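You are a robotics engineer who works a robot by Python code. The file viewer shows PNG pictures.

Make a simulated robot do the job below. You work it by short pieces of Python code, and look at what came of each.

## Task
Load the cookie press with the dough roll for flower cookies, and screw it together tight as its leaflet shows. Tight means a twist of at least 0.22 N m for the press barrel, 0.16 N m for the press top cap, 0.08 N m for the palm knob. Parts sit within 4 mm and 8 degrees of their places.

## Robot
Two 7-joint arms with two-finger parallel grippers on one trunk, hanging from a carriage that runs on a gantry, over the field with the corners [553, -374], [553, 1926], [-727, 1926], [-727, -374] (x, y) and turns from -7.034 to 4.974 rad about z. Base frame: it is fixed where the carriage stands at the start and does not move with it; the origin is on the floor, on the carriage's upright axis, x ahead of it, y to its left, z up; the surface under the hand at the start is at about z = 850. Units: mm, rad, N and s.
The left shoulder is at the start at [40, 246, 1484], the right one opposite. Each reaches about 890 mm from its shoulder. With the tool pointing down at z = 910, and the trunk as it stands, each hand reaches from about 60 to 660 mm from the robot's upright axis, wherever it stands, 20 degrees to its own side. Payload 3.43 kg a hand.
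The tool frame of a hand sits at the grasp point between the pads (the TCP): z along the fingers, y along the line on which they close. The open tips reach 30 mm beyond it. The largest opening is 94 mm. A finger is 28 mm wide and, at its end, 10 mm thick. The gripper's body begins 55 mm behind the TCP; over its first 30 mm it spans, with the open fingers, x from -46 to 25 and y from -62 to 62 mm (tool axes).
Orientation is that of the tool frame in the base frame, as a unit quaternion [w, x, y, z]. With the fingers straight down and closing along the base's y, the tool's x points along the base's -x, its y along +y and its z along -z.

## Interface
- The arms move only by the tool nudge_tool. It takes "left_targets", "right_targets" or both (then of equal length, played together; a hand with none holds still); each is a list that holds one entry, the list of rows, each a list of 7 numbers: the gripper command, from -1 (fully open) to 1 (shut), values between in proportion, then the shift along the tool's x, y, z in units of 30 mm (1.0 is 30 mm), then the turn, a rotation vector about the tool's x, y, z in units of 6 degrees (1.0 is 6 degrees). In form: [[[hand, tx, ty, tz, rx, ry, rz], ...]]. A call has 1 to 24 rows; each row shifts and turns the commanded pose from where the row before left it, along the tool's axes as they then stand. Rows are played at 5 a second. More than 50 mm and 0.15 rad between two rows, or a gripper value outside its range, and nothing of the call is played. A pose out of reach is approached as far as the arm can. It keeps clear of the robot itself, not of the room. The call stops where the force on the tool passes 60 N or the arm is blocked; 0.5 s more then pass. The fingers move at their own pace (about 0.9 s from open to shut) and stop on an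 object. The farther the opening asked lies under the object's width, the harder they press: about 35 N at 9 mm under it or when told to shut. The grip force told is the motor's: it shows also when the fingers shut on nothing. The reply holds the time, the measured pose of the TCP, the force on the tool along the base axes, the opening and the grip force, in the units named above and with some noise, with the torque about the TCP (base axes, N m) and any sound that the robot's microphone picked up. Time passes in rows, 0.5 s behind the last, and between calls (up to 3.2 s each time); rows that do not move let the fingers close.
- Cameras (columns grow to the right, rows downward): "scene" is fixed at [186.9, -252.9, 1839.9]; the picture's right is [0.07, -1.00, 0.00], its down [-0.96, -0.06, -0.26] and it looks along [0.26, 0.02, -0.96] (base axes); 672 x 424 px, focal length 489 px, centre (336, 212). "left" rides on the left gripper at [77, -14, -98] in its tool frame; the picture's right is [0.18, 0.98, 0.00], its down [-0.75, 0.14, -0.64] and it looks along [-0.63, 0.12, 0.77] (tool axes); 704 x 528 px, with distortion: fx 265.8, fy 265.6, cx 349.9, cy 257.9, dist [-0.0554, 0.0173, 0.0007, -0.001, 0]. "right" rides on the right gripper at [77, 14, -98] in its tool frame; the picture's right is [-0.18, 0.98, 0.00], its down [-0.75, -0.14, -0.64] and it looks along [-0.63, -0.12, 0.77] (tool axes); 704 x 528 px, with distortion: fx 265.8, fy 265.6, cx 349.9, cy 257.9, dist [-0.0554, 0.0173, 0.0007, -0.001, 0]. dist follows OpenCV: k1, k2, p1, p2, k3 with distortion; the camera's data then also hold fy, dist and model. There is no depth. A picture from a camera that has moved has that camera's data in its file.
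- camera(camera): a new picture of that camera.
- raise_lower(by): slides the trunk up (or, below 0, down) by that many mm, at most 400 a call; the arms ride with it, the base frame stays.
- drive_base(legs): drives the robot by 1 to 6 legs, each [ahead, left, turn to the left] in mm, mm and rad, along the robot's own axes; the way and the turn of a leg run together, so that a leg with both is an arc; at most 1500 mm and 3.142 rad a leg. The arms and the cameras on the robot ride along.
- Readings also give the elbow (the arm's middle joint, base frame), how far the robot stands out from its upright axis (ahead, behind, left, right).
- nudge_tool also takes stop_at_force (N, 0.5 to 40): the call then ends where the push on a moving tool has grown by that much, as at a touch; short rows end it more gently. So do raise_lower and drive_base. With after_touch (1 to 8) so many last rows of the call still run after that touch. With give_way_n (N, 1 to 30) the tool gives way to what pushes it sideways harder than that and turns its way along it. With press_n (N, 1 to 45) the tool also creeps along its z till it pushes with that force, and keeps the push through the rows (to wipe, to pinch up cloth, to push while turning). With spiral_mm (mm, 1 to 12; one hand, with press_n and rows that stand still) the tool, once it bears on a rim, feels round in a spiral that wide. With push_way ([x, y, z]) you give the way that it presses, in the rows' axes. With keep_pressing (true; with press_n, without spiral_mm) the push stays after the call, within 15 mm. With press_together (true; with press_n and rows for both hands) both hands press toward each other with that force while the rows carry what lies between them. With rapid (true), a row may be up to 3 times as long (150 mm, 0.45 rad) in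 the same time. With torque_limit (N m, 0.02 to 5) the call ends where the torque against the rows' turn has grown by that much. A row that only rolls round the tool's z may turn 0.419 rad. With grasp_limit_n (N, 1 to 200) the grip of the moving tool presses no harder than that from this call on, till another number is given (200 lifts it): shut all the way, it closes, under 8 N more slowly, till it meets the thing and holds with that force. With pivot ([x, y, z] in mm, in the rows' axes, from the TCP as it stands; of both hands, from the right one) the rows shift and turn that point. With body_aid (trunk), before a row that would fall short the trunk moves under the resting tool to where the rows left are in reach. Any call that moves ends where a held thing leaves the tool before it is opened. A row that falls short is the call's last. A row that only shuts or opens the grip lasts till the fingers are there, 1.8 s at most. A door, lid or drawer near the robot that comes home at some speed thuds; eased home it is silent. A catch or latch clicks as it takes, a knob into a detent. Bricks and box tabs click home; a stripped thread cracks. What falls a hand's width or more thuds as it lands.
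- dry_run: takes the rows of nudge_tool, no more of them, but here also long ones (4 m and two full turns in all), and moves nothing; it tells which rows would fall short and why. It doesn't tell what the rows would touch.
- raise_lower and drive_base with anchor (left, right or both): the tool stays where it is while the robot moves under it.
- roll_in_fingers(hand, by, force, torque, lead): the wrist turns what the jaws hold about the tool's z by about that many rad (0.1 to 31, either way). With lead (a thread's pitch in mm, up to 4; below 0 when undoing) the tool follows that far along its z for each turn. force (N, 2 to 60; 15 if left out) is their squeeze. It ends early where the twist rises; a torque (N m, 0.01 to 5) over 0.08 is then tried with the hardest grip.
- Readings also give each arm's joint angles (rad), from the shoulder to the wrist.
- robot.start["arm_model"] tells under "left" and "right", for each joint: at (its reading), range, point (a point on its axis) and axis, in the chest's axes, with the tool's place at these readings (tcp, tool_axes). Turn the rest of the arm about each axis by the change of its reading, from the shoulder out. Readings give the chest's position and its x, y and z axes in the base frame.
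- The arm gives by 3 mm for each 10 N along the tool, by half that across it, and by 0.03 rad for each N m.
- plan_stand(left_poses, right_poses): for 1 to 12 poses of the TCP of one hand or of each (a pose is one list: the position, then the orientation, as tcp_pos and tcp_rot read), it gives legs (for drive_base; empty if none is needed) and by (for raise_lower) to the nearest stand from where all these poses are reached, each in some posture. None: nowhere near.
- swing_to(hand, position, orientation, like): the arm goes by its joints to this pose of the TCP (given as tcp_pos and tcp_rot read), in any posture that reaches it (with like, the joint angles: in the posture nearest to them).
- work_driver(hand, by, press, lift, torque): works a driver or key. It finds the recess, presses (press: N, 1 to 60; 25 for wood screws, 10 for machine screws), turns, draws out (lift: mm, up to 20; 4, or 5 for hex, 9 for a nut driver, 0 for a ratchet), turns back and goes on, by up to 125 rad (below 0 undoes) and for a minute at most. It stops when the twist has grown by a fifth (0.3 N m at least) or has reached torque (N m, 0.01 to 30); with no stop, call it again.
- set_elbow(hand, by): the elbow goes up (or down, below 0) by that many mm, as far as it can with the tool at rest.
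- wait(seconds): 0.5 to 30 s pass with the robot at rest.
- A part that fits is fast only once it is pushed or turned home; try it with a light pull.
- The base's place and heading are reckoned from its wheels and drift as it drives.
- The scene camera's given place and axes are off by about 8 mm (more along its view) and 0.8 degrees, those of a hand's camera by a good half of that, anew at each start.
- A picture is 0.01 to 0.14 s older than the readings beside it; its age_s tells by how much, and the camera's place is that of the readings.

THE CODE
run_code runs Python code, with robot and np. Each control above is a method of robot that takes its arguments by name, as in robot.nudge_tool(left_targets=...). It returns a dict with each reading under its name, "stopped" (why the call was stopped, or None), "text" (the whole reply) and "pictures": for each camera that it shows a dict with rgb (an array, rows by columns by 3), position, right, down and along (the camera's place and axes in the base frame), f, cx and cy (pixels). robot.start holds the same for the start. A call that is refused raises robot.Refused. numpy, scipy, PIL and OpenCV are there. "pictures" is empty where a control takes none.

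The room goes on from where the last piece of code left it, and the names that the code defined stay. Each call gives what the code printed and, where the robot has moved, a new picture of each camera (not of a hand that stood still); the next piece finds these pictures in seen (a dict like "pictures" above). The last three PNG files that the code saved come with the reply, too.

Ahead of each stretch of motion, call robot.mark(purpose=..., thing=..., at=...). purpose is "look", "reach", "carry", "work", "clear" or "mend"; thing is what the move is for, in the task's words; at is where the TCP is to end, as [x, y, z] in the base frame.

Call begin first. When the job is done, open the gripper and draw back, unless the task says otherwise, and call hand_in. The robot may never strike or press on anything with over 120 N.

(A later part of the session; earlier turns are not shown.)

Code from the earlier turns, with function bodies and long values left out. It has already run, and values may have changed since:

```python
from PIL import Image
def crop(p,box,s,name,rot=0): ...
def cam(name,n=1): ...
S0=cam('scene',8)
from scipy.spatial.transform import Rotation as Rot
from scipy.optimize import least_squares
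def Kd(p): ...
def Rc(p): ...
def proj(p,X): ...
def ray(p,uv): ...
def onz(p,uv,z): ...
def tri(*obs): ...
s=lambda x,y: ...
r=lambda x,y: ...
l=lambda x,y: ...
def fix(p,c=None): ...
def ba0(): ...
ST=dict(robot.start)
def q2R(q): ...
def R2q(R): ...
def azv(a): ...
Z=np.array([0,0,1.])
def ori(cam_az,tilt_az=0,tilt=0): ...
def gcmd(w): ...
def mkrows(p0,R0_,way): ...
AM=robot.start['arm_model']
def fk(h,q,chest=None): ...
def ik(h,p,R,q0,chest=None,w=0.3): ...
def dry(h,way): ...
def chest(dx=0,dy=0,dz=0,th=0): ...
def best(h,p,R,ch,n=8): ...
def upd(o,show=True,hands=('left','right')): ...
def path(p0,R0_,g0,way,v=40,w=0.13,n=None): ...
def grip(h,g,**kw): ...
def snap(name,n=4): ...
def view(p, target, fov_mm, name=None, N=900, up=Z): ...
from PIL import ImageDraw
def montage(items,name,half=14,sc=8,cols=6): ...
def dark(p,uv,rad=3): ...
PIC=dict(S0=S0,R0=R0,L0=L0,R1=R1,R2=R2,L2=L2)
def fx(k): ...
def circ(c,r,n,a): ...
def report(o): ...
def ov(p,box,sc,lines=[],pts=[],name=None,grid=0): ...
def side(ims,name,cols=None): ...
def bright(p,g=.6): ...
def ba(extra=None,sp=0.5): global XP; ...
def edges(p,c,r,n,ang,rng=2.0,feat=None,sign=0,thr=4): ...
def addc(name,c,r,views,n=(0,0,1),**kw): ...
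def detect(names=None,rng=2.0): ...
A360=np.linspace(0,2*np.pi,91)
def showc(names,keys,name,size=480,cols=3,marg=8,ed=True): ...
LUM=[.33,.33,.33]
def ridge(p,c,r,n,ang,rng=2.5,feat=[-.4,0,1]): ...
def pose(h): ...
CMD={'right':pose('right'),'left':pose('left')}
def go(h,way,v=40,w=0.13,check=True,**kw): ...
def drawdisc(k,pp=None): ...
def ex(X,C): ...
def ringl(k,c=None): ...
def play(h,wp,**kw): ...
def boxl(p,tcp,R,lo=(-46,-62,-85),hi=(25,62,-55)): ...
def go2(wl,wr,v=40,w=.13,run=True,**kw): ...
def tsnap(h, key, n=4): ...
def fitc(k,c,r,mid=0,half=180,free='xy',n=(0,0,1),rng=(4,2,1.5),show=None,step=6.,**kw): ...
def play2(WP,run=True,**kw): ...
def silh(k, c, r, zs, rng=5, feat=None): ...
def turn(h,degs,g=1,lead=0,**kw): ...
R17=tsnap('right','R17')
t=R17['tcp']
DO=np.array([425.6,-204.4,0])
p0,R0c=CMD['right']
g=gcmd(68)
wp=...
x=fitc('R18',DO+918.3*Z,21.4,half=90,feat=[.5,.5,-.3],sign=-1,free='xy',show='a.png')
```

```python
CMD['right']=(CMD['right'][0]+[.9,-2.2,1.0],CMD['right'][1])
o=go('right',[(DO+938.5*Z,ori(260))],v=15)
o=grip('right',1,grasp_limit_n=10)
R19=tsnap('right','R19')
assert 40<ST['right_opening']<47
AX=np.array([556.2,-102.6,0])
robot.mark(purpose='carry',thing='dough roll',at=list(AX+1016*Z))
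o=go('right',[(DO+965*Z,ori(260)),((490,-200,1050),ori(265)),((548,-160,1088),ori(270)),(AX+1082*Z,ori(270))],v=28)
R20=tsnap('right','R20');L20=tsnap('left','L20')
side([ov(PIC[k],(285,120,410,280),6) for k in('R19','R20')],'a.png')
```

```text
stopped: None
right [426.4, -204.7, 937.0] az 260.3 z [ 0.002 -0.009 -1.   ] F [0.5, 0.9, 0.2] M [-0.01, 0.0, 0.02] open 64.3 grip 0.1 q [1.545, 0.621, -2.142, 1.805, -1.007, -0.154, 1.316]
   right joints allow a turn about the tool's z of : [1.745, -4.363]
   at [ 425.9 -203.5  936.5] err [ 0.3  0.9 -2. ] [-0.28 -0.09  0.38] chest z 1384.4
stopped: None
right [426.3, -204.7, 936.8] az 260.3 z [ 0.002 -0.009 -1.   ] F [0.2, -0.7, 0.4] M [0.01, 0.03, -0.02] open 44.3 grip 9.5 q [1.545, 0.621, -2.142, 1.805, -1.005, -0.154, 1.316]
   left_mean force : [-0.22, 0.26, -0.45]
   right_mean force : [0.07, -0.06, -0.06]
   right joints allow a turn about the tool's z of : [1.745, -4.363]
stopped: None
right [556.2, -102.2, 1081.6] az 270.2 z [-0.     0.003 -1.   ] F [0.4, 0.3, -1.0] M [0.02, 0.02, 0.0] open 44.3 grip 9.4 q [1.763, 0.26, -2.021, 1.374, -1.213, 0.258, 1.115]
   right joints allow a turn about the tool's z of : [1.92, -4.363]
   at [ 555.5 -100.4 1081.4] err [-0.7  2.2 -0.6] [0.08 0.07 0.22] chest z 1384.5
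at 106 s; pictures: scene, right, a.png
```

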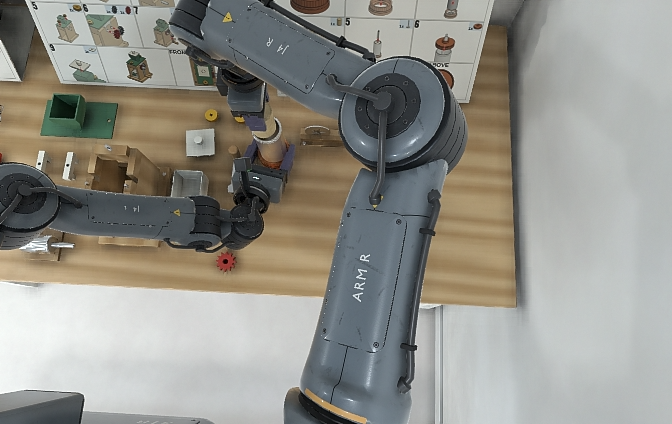

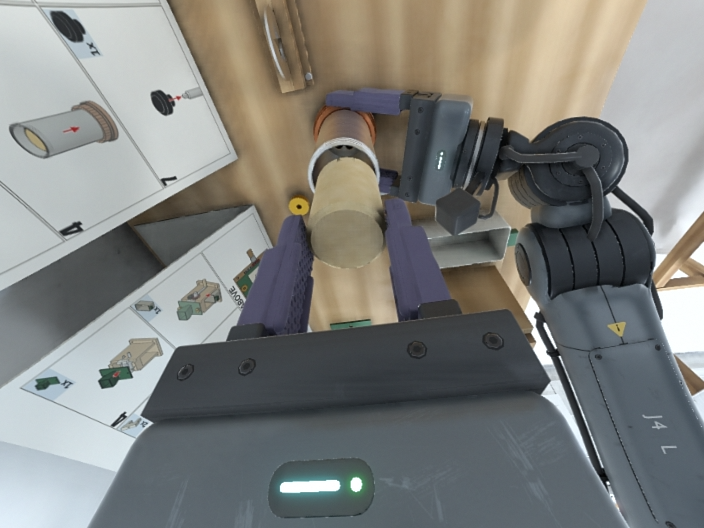

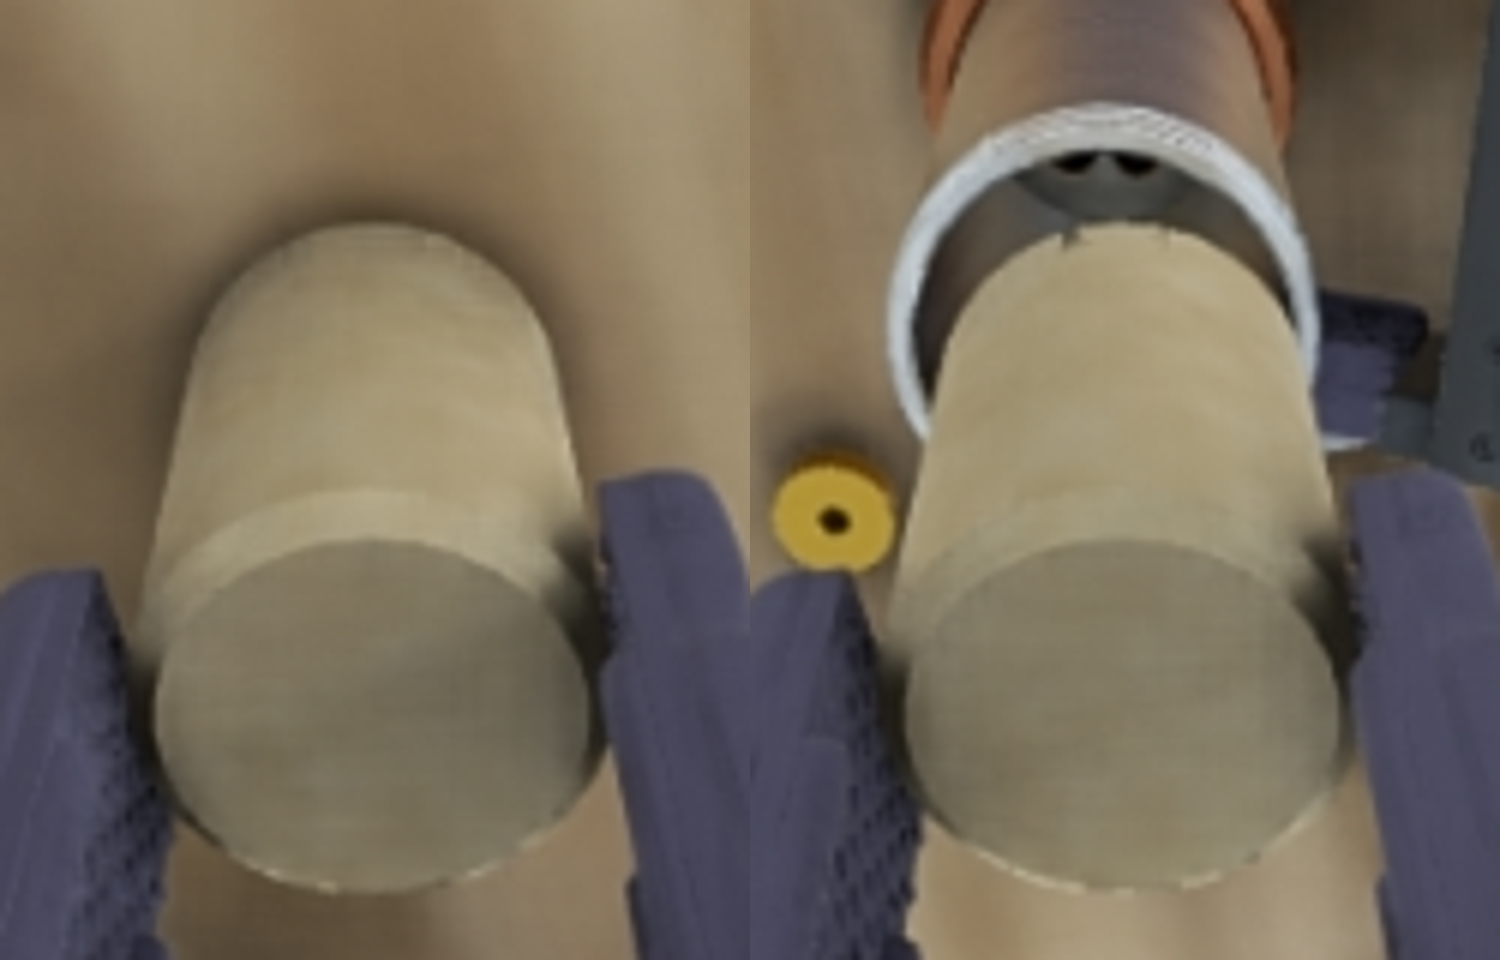

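```python
t=R20['tcp']
xb=fitc('R20',AX+984.3*Z,24.2,mid=180,half=95,feat=[0,0,1],sign=1,free='xy');i1=fitc.im
xd=fitc('R20',t-17*Z,19.3,mid=180,half=70,feat=LUM,sign=1,free='xy',thr=2);i2=fitc.im
xd=fitc('R20',t-84*Z,22.2,mid=180,half=70,feat=[1,0,-.5],sign=-1,free='xy')
side([i1,i2],'a.png')
ov(L20,(200,0,704,330),2,name='b.png')
```

```text
R20 xy [ 557.98 -105.05  984.3    24.2 ] n 32 rms 0.42
R20 xy [ 555.95 -102.62 1065.     19.3 ] n 17 rms 0.11
R20 xy [ 556.07 -102.59  998.     22.2 ] n 24 rms 0.15
at 106 s; pictures: a.png, b.png
```

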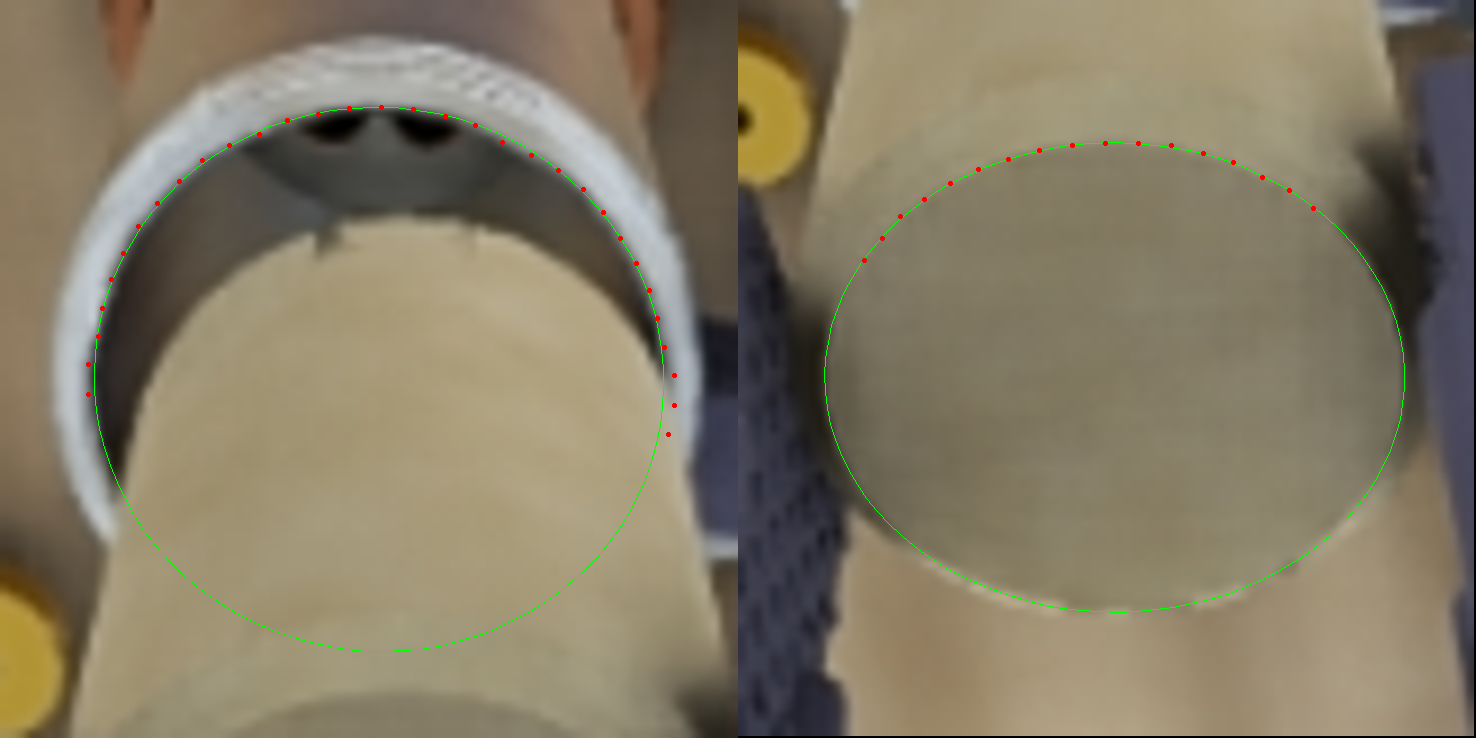

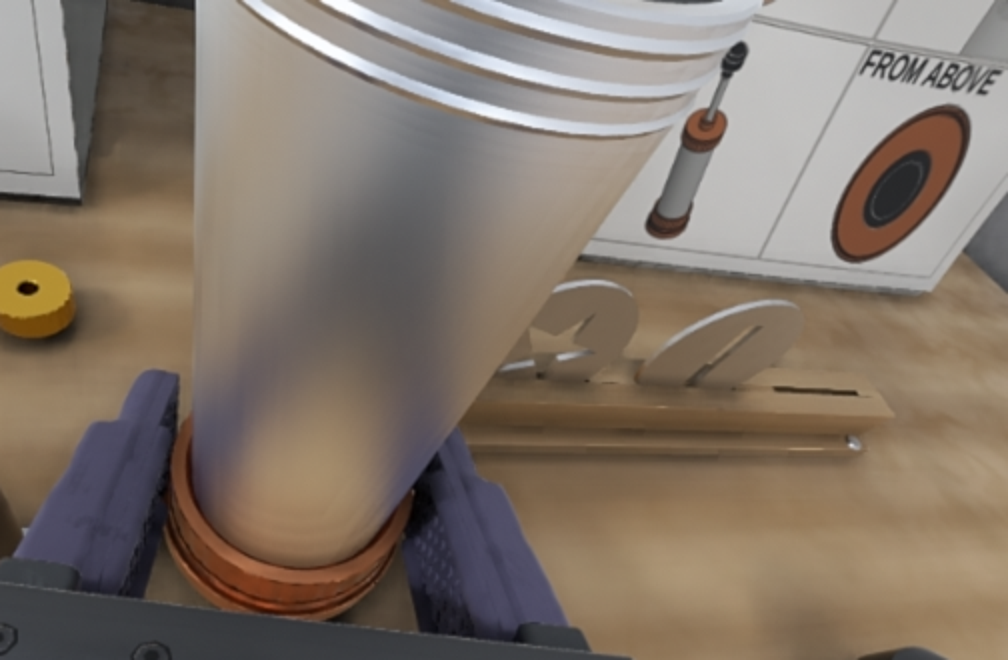

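```python
CMD['right']=(CMD['right'][0]+[-1.4,1.9,-.8],CMD['right'][1])
Rr=ori(270)
o=play('right',[(AX+z*Z,Rr,1) for z in np.linspace(1077,1016,14)],stop_at_force=4)
R21=tsnap('right','R21');L21=tsnap('left','L21')
ov(R21,(270,120,430,290),5,name='a.png')
```

```text
stopped: None
right [558.0, -103.4, 1015.6] az 270.2 z [ 0. -0. -1.] F [-0.8, -0.2, -1.6] M [-0.02, 0.01, 0.02] open 44.3 grip 9.8 q [1.641, 0.23, -2.059, 1.285, -1.133, 0.194, 1.079]
   right joints allow a turn about the tool's z of : [2.094, -4.363]
   at [ 556.8 -102.3 1015.1] err [ 0.6  0.3 -0.9] chest z 1384.5
at 109 s; pictures: scene, right, a.png
```

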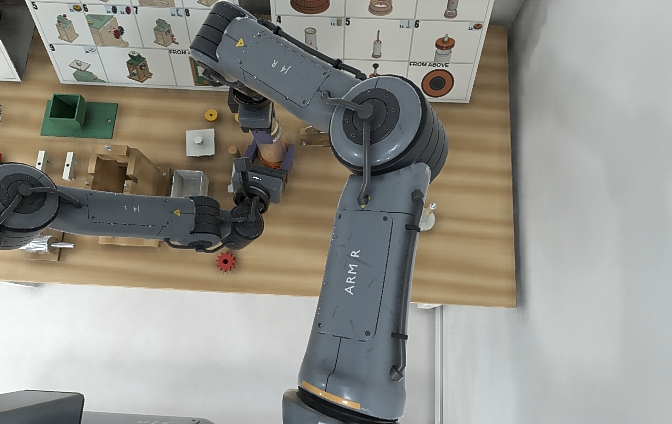

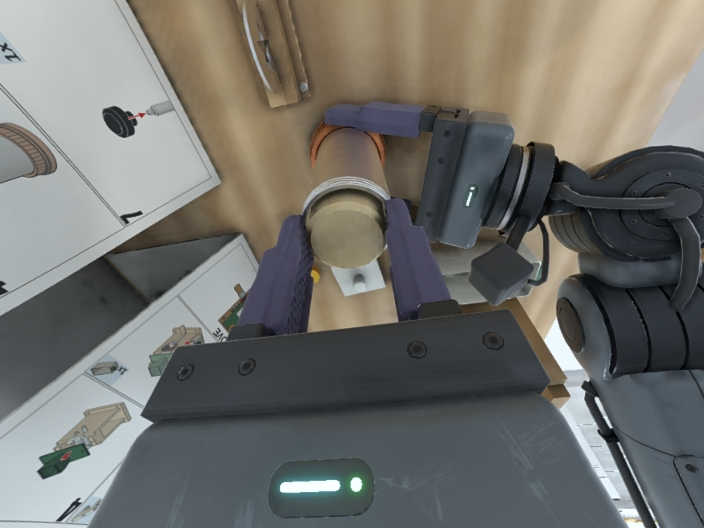

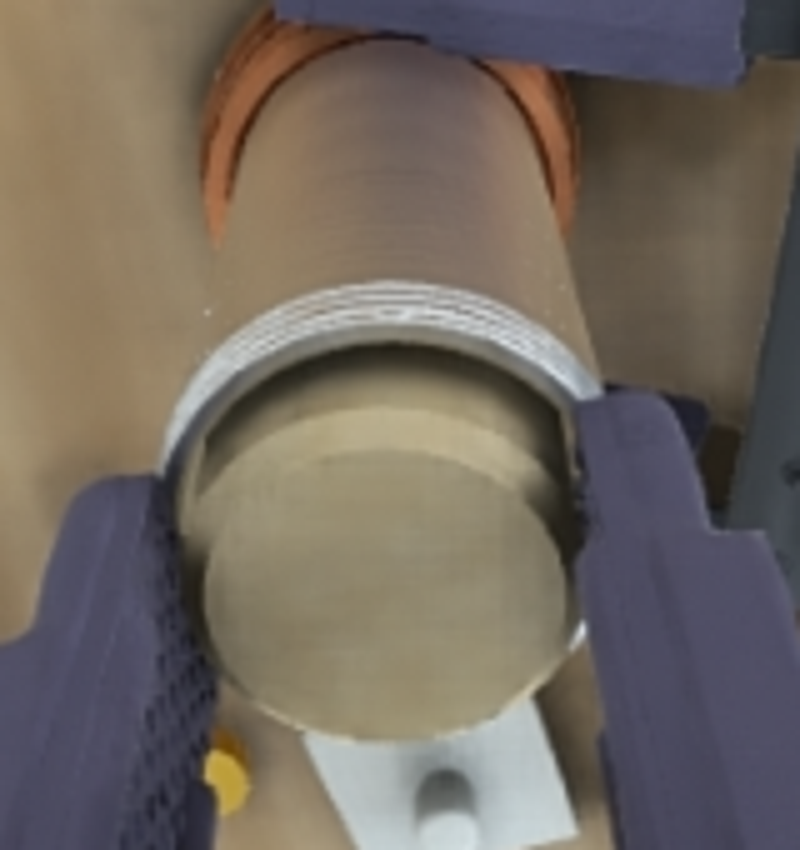

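```python
robot.mark(purpose='clear',thing='dough roll',at=list(AX+1016*Z))
o=grip('right',gcmd(52));print(o['text'][-300:])
R22=tsnap('right','R22')
xb=fitc('R22',AX+984.3*Z,24.2,feat=[0,0,1],sign=1,free='xyz',show='a.png')
PL=np.array([427.4,-420,0]);ims=[]
for k in('R13','R0','S0','R16'):
    v=view(fx(k),PL+915*Z,150,N=600)
    im=Image.fromarray(v['rgb']);d=ImageDraw.Draw(im)
    for z in (850,860,940,950,960,970,980):
        u_=proj(v,PL+z*Z)[0];d.line([u_[0]+30,u_[1],u_[0]+50,u_[1]],fill='red');d.text((u_[0]+52,u_[1]-5),str(z),fill='red');d.point(tuple(u_),fill='red')
    ims.append(im)
side(ims,'b.png',2)
```

```text
stopped: None
right [558.1, -103.3, 1015.6] az 270.2 z [ 0. -0. -1.] F [0.2, -0.5, 0.7] M [-0.01, 0.01, -0.01] open 52.2 grip 0.0 q [1.641, 0.23, -2.058, 1.286, -1.133, 0.194, 1.079]
   left_mean force : [-0.09, 0.24, 0.27]
   right_mean force : [0.15, -0.29, -0.47]
   right joints allow a turn about the tool's z of : [2.094, -4.363]
, 1391.7]
right joints allow a turn about the tool's z of: [2.094, -4.363]
trunk travel left (down, up): [-538.0, 243.0]
robot x, y, heading: [3.2, -0.6, -0.0]
stands out: [610.0, 94.0, 310.0, 379.0]
chest position: [-0.1, -0.0, 1384.6]
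chest axes: [[1.0, 0.0, 0.0], [0.0, 1.0, 0.0], [0.0, 0.0, 1.0]]
R22 xyz [ 554.72 -102.82  986.53   24.2 ] n 60 rms 0.61
at 109 s; pictures: scene, right, a.png, b.png
```

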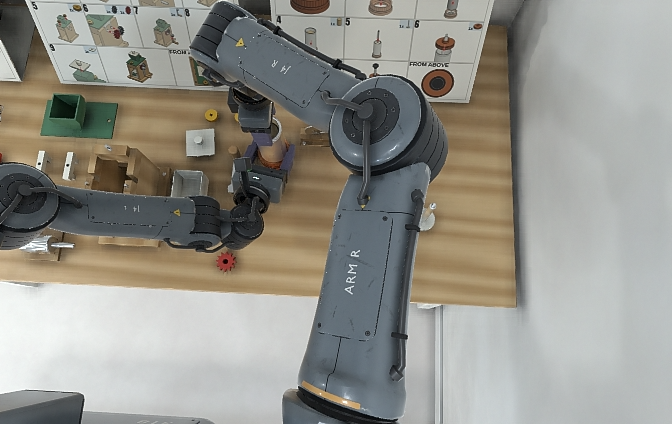

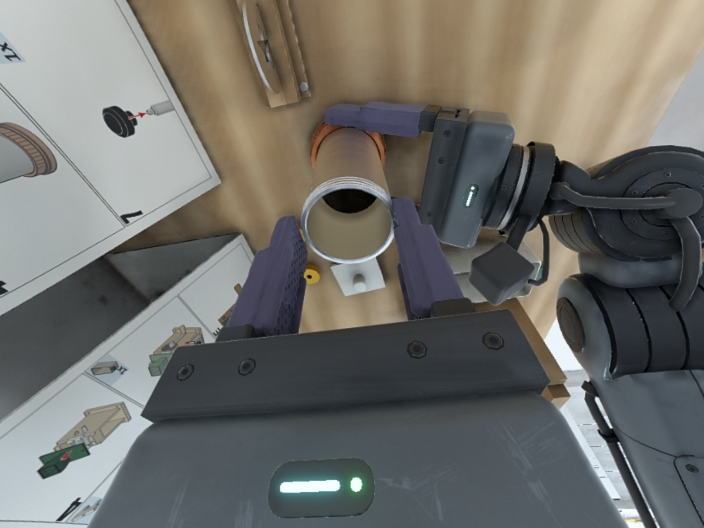

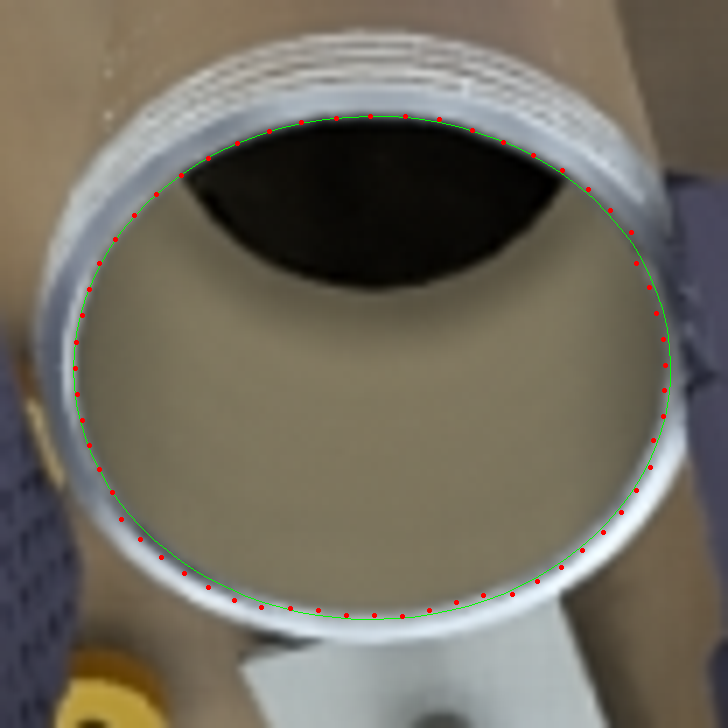

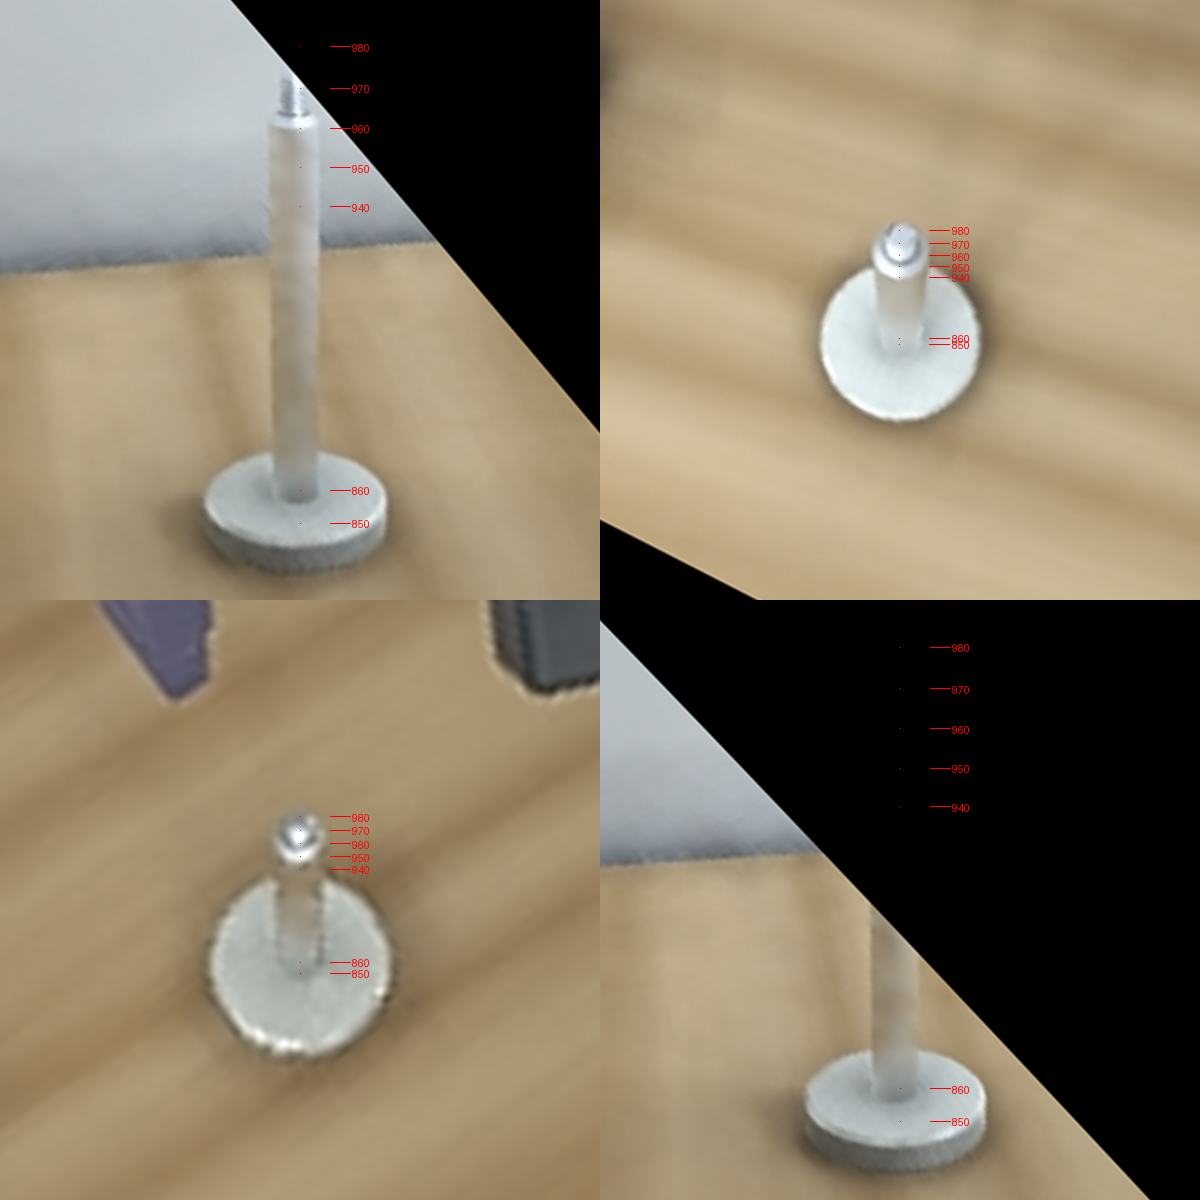

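```python
Sf=fx('S0')
ov(S0,(400,280,540,424),6,name='a.png',grid=10)
for uv in [(435.5,330),(435,400),(441,330),(441,400)]:
    print(uv,[onz(Sf,uv,z).round() for z in(0,80)])
print('table edge',onz(Sf,(516,307),850),onz(Sf,(508,30),850))
q=np.array(ST['right_joint angles'])
for az in (200,235,270,310):
  q=np.array(ST['right_joint angles'])
  for p_,R_,g_ in path(*CMD['right'],-1,[((540,-170,1035),ori(270)),(PL+1020*Z,ori(az)),(PL+965*Z,ori(az))]):
    q,e=ik('right',p_,R_,q)
  pts=fk('right',q)[2];print(az,round(e,1),q.round(2),pts[3].round())
  co,e,q=best('right',PL+965*Z,ori(az),chest(0,0,-99),4);print('   mid',q.round(2),fk('right',q)[2][3].round())
tL,RLm=pose('left');F=fx('R22')
ov(bright(R22),(310,80,570,320),4,[proj(F,tL+np.array([[x_,-62,z_],[x_,62,z_]])@RLm.T) for x_,z_ in((25,-55),(25,-65))],name='b.png')
xd=fitc('R22',AX+934*Z,22,half=35,feat=LUM,sign=1,free='z')
```

```text
(435.5, 330) [array([ 222., -616.,    0.]), array([ 220., -600.,   80.])]
(435, 400) [array([ -19., -616.,    0.]), array([ -10., -600.,   80.])]
(441, 330) [array([ 223., -636.,    0.]), array([ 221., -619.,   80.])]
(441, 400) [array([ -18., -637.,    0.]), array([  -9., -620.,   80.])]
table edge [ 260.091 -608.525  850.   ] [ 885.723 -610.94   850.   ]
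200 0.0 [ 1.61  1.12 -2.13  1.72 -1.05 -0.06  1.8 ] [ 212. -539. 1375.]
   mid [ 1.39  1.16 -1.82  1.7  -1.17 -0.13  1.75] [ 199. -545. 1347.]
235 0.0 [ 1.66  1.1  -2.21  1.73 -1.02 -0.04  1.21] [ 216. -537. 1383.]
   mid [ 1.39  1.16 -1.83  1.7  -1.16 -0.12  1.14] [ 199. -545. 1348.]
270 0.0 [ 1.72  1.08 -2.29  1.73 -0.98 -0.02  0.62] [ 220. -535. 1391.]
   mid [ 1.39  1.16 -1.83  1.7  -1.16 -0.12  0.53] [ 199. -545. 1348.]
310 0.0 [ 1.79  1.05 -2.39  1.74 -0.93  0.   -0.05] [ 226. -530. 1402.]
   mid [ 1.39  1.16 -1.83  1.7  -1.16 -0.12 -0.17] [ 199. -545. 1348.]
R22 z [ 556.2  -102.6   931.11   22.  ] n 12 rms 0.75
at 109 s; pictures: a.png, b.png
```

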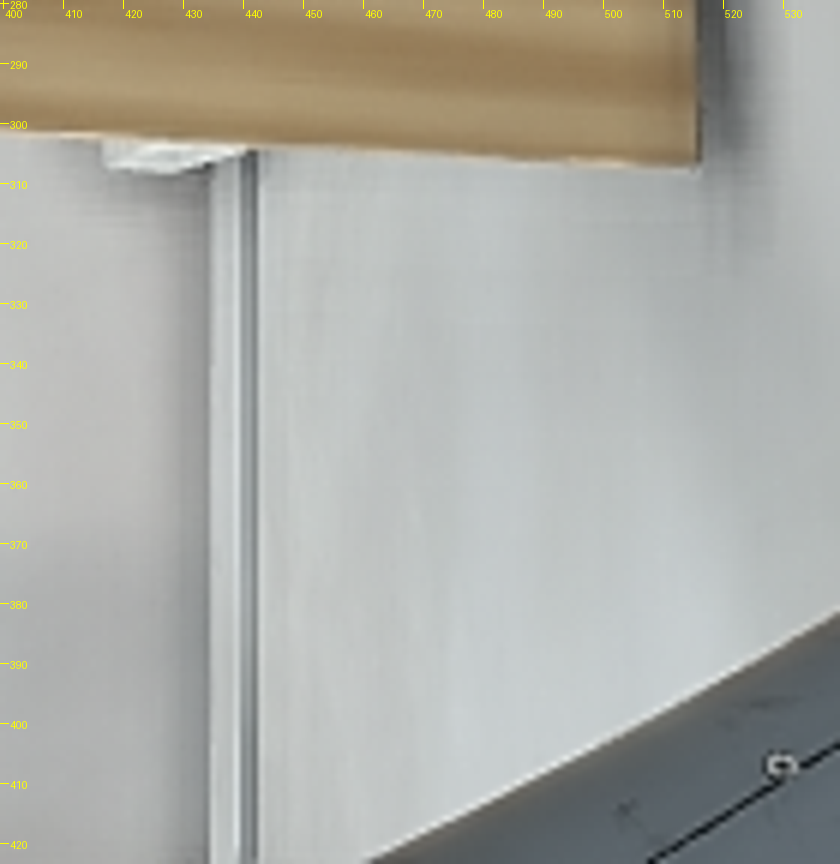

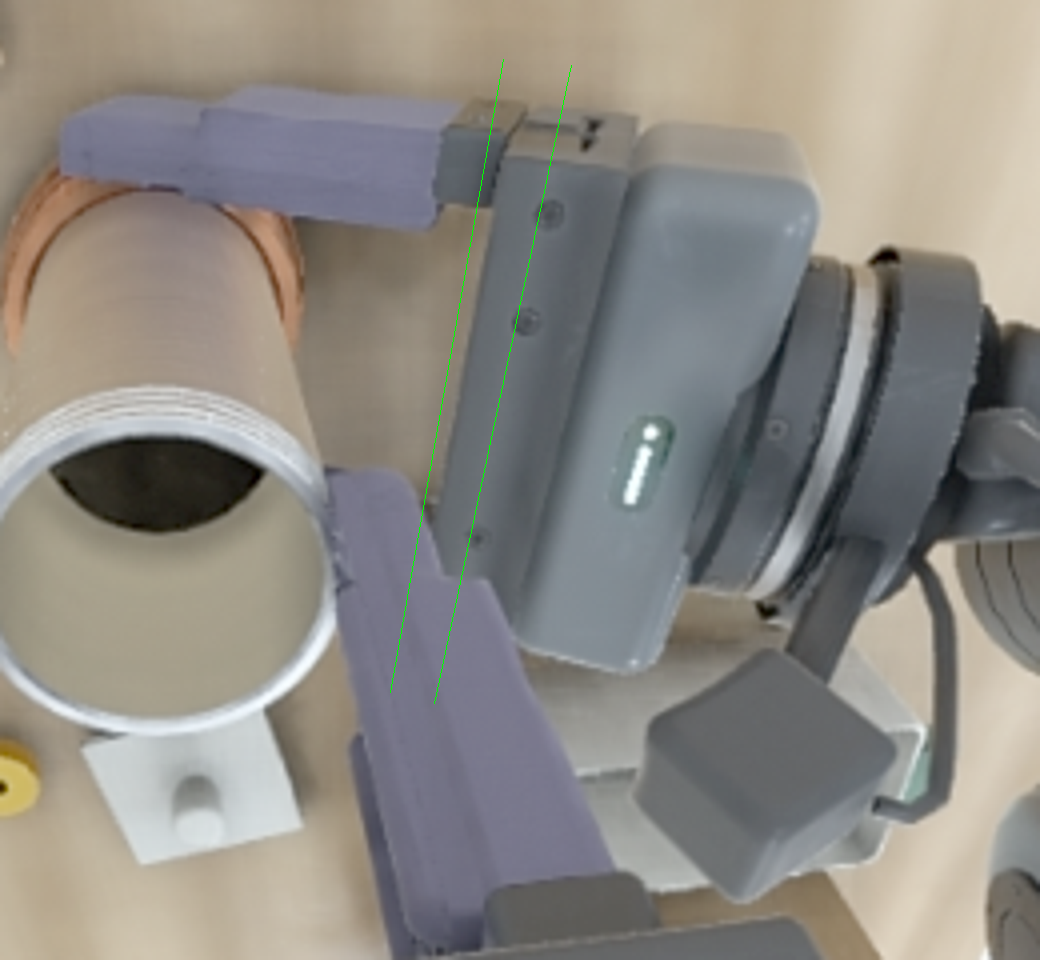

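```python
def worst(p,R):
    rg=np.array(AM['right']['range'])
    def f(q):
        a,b,pts=fk('right',q);return np.r_[(a-p)*3,Rot.from_matrix(R.T@b).as_rotvec()*900,(pts[3][1]+700)*.05]
    o=least_squares(f,[1.4,1.1,-1.8,1.7,-1.16,-.1,.5],bounds=(rg[:,0],rg[:,1]));return fk('right',o.x)[2][3].round()
for p_ in [PL+1020*Z,PL+965*Z,(450,-385,1020),(338.5,-276.5,885),(338.5,-276.5,930),(338.5,-276.5,1000),(475,-289,890)]:
    print(p_,worst(np.array(p_),ori(270)),worst(np.array(p_),ori(235,55,10)))
print(ST['right_elbow'],fk('right',ST['right_joint angles'])[2][3])
```

```text
[ 427.4 -420.  1020. ] [ 184. -553. 1350.] [ 225. -531. 1362.]
[ 427.4 -420.   965. ] [ 190. -546. 1326.] [ 225. -524. 1316.]
(450, -385, 1020) [ 216. -535. 1345.] [ 256. -508. 1363.]
(338.5, -276.5, 885) [ 208. -512. 1254.] [ 242. -479. 1240.]
(338.5, -276.5, 930) [ 212. -520. 1278.] [ 254. -487. 1275.]
(338.5, -276.5, 1000) [ 218. -529. 1317.] [ 270. -493. 1345.]
(475, -289, 890) [ 273. -461. 1261.] [ 300. -423. 1255.]
[376.1, -296.0, 1391.7] [ 376.307 -296.52  1393.622]
at 109 s; pictures: none, as the robot has not moved
```

```python
CMD['right']=(CMD['right'][0]+[.9,0,-.6],CMD['right'][1])
robot.mark(purpose='reach',thing='plunger',at=list(PL+965*Z))
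p0=CMD['right'][0]
o=go('right',[(p0+[0,-3,12],ori(270)),((530,-190,1025),ori(270)),((432,-345,972),ori(270),gcmd(40)),(PL+[0,35,965],ori(270)),(PL+965*Z,ori(270))],v=30)
print(ST['right_elbow'],ST['stands out'])
R23=tsnap('right','R23')
xp=fitc('R23',PL+858.6*Z,23.6,mid=180,half=140,feat=[-.5,0,1],sign=-1,free='xy');i1=fitc.im
side([i1,ov(R23,(300,200,400,330),6,[proj(fx('R23'),circ(PL+z*Z,r_,(0,0,1),A360)) for z,r_ in((963,6),(975,3))])],'a.png')
```

```text
stopped: None
right [429.7, -421.0, 965.1] az 270.2 z [ 0.004 -0.001 -1.   ] F [-0.4, -0.6, -0.1] M [-0.01, 0.01, 0.02] open 40.6 grip 0.1 q [1.621, 1.112, -2.147, 1.716, -1.038, -0.054, 0.579]
   right joints allow a turn about the tool's z of : [2.443, -3.665]
   at [ 429.4 -420.1  965.2] err [ 2.  -0.1  0.2] [ 0.05 -0.12  0.27] chest z 1385.5
[214.5, -537.9, 1378.2] [583.0, 94.0, 310.0, 616.0]
R23 xy [ 425.1  -420.43  858.6    23.6 ] n 47 rms 0.21
at 113 s; pictures: scene, right, a.png
```

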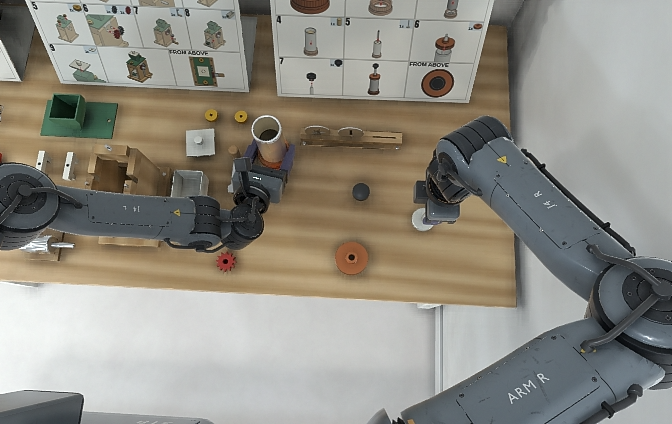

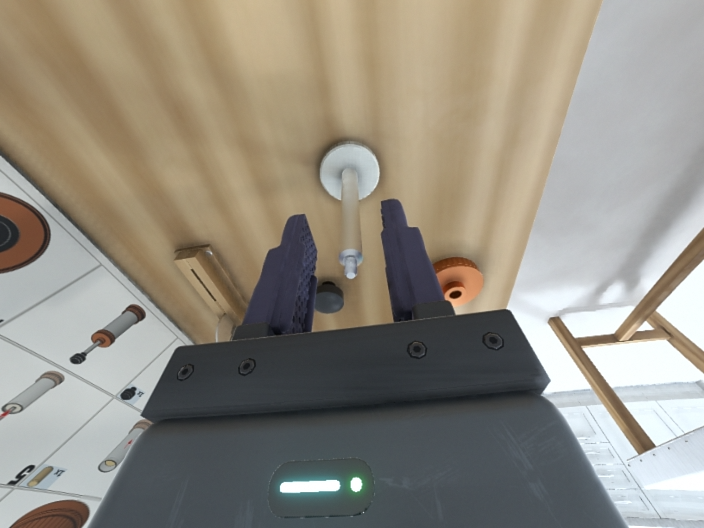

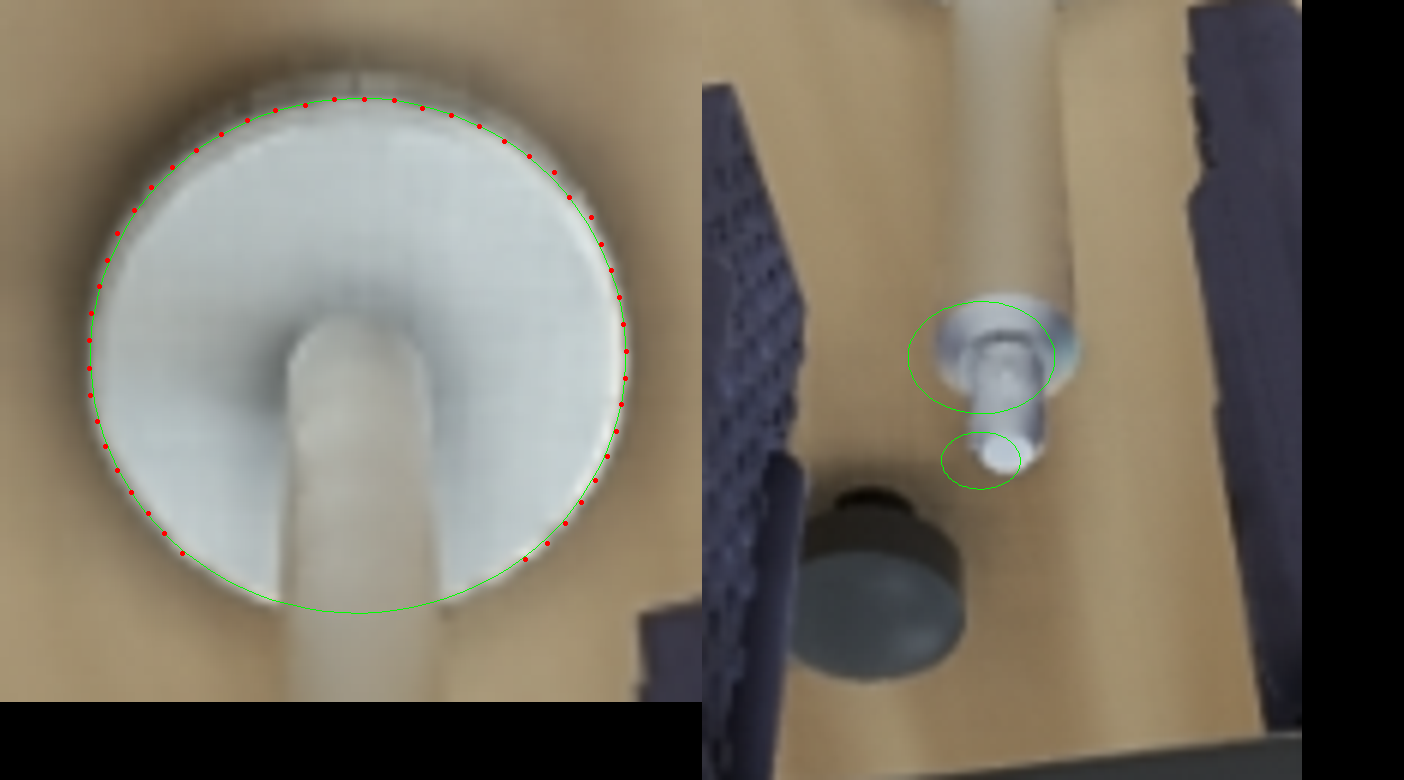

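```python
CMD['right']=(CMD['right'][0]+[1.9,.4,.2],CMD['right'][1])
o=play('right',[(PL+965*Z,ori(270),gcmd(30)),(PL+965*Z,ori(270),1)],grasp_limit_n=25)
R24=tsnap('right','R24');assert 8<ST['right_opening']<14
robot.mark(purpose='carry',thing='plunger',at=list(AX+1050*Z))
o=go('right',[(PL+[2,6,982],ori(270)),((495,-295,1060),ori(270)),((548,-170,1116),ori(270)),(AX+1108*Z,ori(270))],v=32)
R25=tsnap('right','R25')
side([ov(PIC[k],(295,120,400,290),6) for k in('R24','R25')],'a.png')
```

```text
stopped: None
right [428.0, -422.3, 965.4] az 270.2 z [ 0.004 -0.001 -1.   ] F [-0.5, 0.5, 0.1] M [0.02, 0.02, 0.0] open 11.4 grip 22.4 q [1.621, 1.121, -2.147, 1.723, -1.04, -0.056, 0.578]
   right joints allow a turn about the tool's z of : [2.443, -3.665]
   at [ 427.9 -421.2  965.2] err [ 0.5 -1.2  0.2] chest z 1385.5
stopped: None
right [553.7, -101.6, 1106.9] az 270.2 z [ 0.004 -0.001 -1.   ] F [-0.5, 0.5, -0.7] M [0.03, 0.03, -0.04] open 11.3 grip 23.3 q [1.812, 0.269, -2.012, 1.396, -1.237, 0.29, 1.122]
   right joints allow a turn about the tool's z of : [1.92, -4.363]
   at [ 553.8 -100.5 1106.9] err [-2.4  2.1 -1.1] [ 0.   -0.06  0.23] chest z 1384.0
at 117 s; pictures: scene, right, a.png
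```

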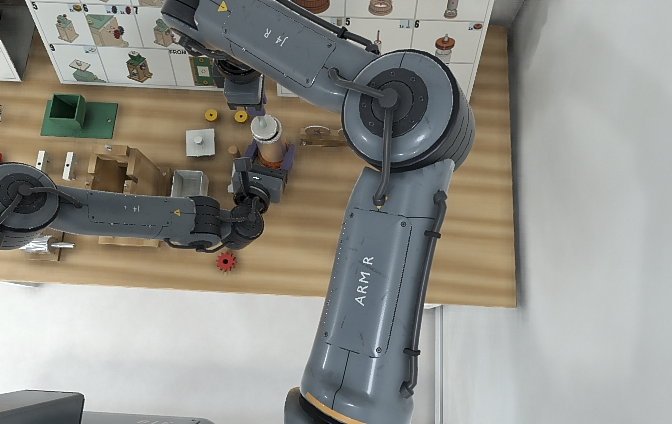

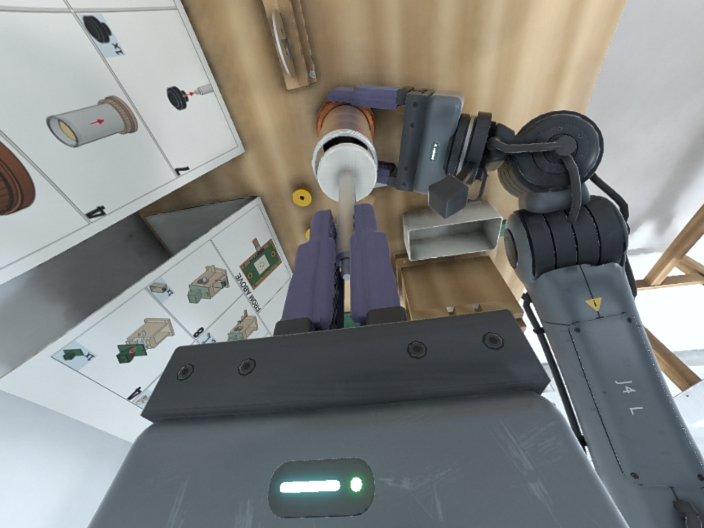

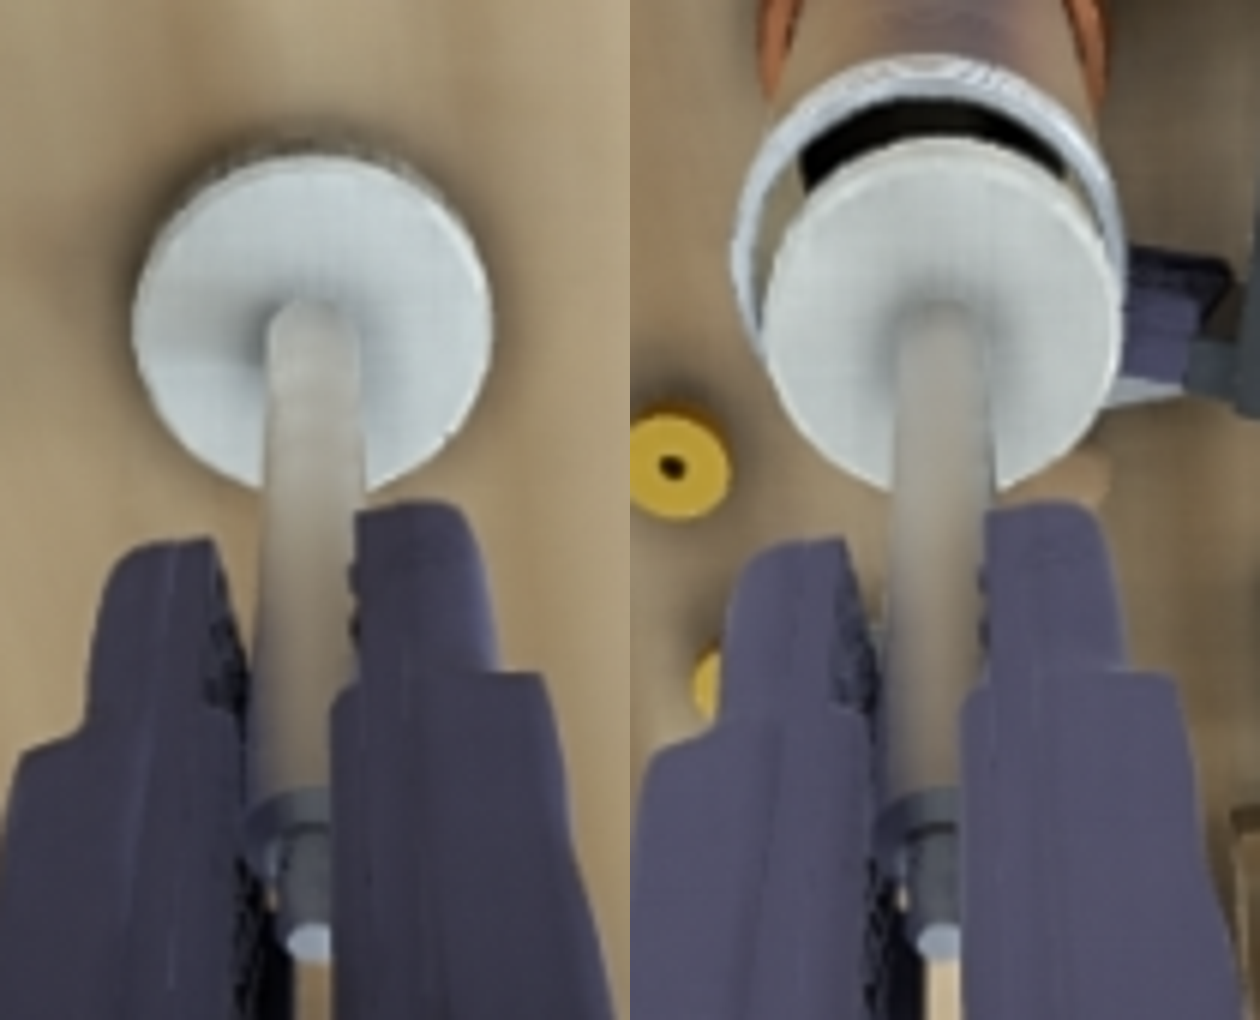

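```python
t=R25['tcp'];S25=snap('scene',8);PIC['S25']=S25
zb=984.5+1.1
xb=fitc('R25',AX+[2,-2,zb],24.3,mid=180,half=85,feat=[0,0,1],sign=1,free='xy',rng=(2,1.5,1.2));i1=fitc.im
xo=fitc('R25',AX+[2,-2,zb-8],28.2,mid=180,half=75,feat=[-.5,0,1],sign=-1,free='xy',rng=(3,1.5,1.2))
xp=fitc('R25',t-106.5*Z,23.6,mid=0,half=100,feat=[0,0,1],sign=-1,free='xyr',rng=(3,1.5,1.2));i2=fitc.im
xq=fitc('R25',t-114*Z,23.6,mid=180,half=55,feat=[0,0,1],sign=-1,free='xy',rng=(3,1.5,1.2))
a=fitc('S25',AX+984.5*Z,28.2,mid=180,half=100,feat=[-.5,0,1],sign=-1,free='xy',rng=(1.5,1,1));i3=fitc.im
b=fitc('S25',(554,-101,1000.5),23.6,mid=180,half=130,feat=LUM,sign=-1,free='xy',rng=(1.5,1,1));i4=fitc.im
side([i1,i2,i3,i4],'a.png',2)
```

```text
R25 xy [ 557.87 -104.58  985.6    24.3 ] n 27 rms 0.45
R25 xy [ 558.04 -103.69  977.6    28.2 ] n 25 rms 0.24
R25 xyr [ 556.3  -101.8  1001.5    23.87] n 28 rms 0.15
R25 xy [ 556.26 -102.11  994.     23.6 ] n 19 rms 0.22
S25 xy [ 553.8  -103.23  984.5    28.2 ] n 32 rms 0.38
S25 xy [ 551.86 -100.95 1000.5    23.6 ] n 42 rms 0.39
at 117 s; pictures: a.png
```

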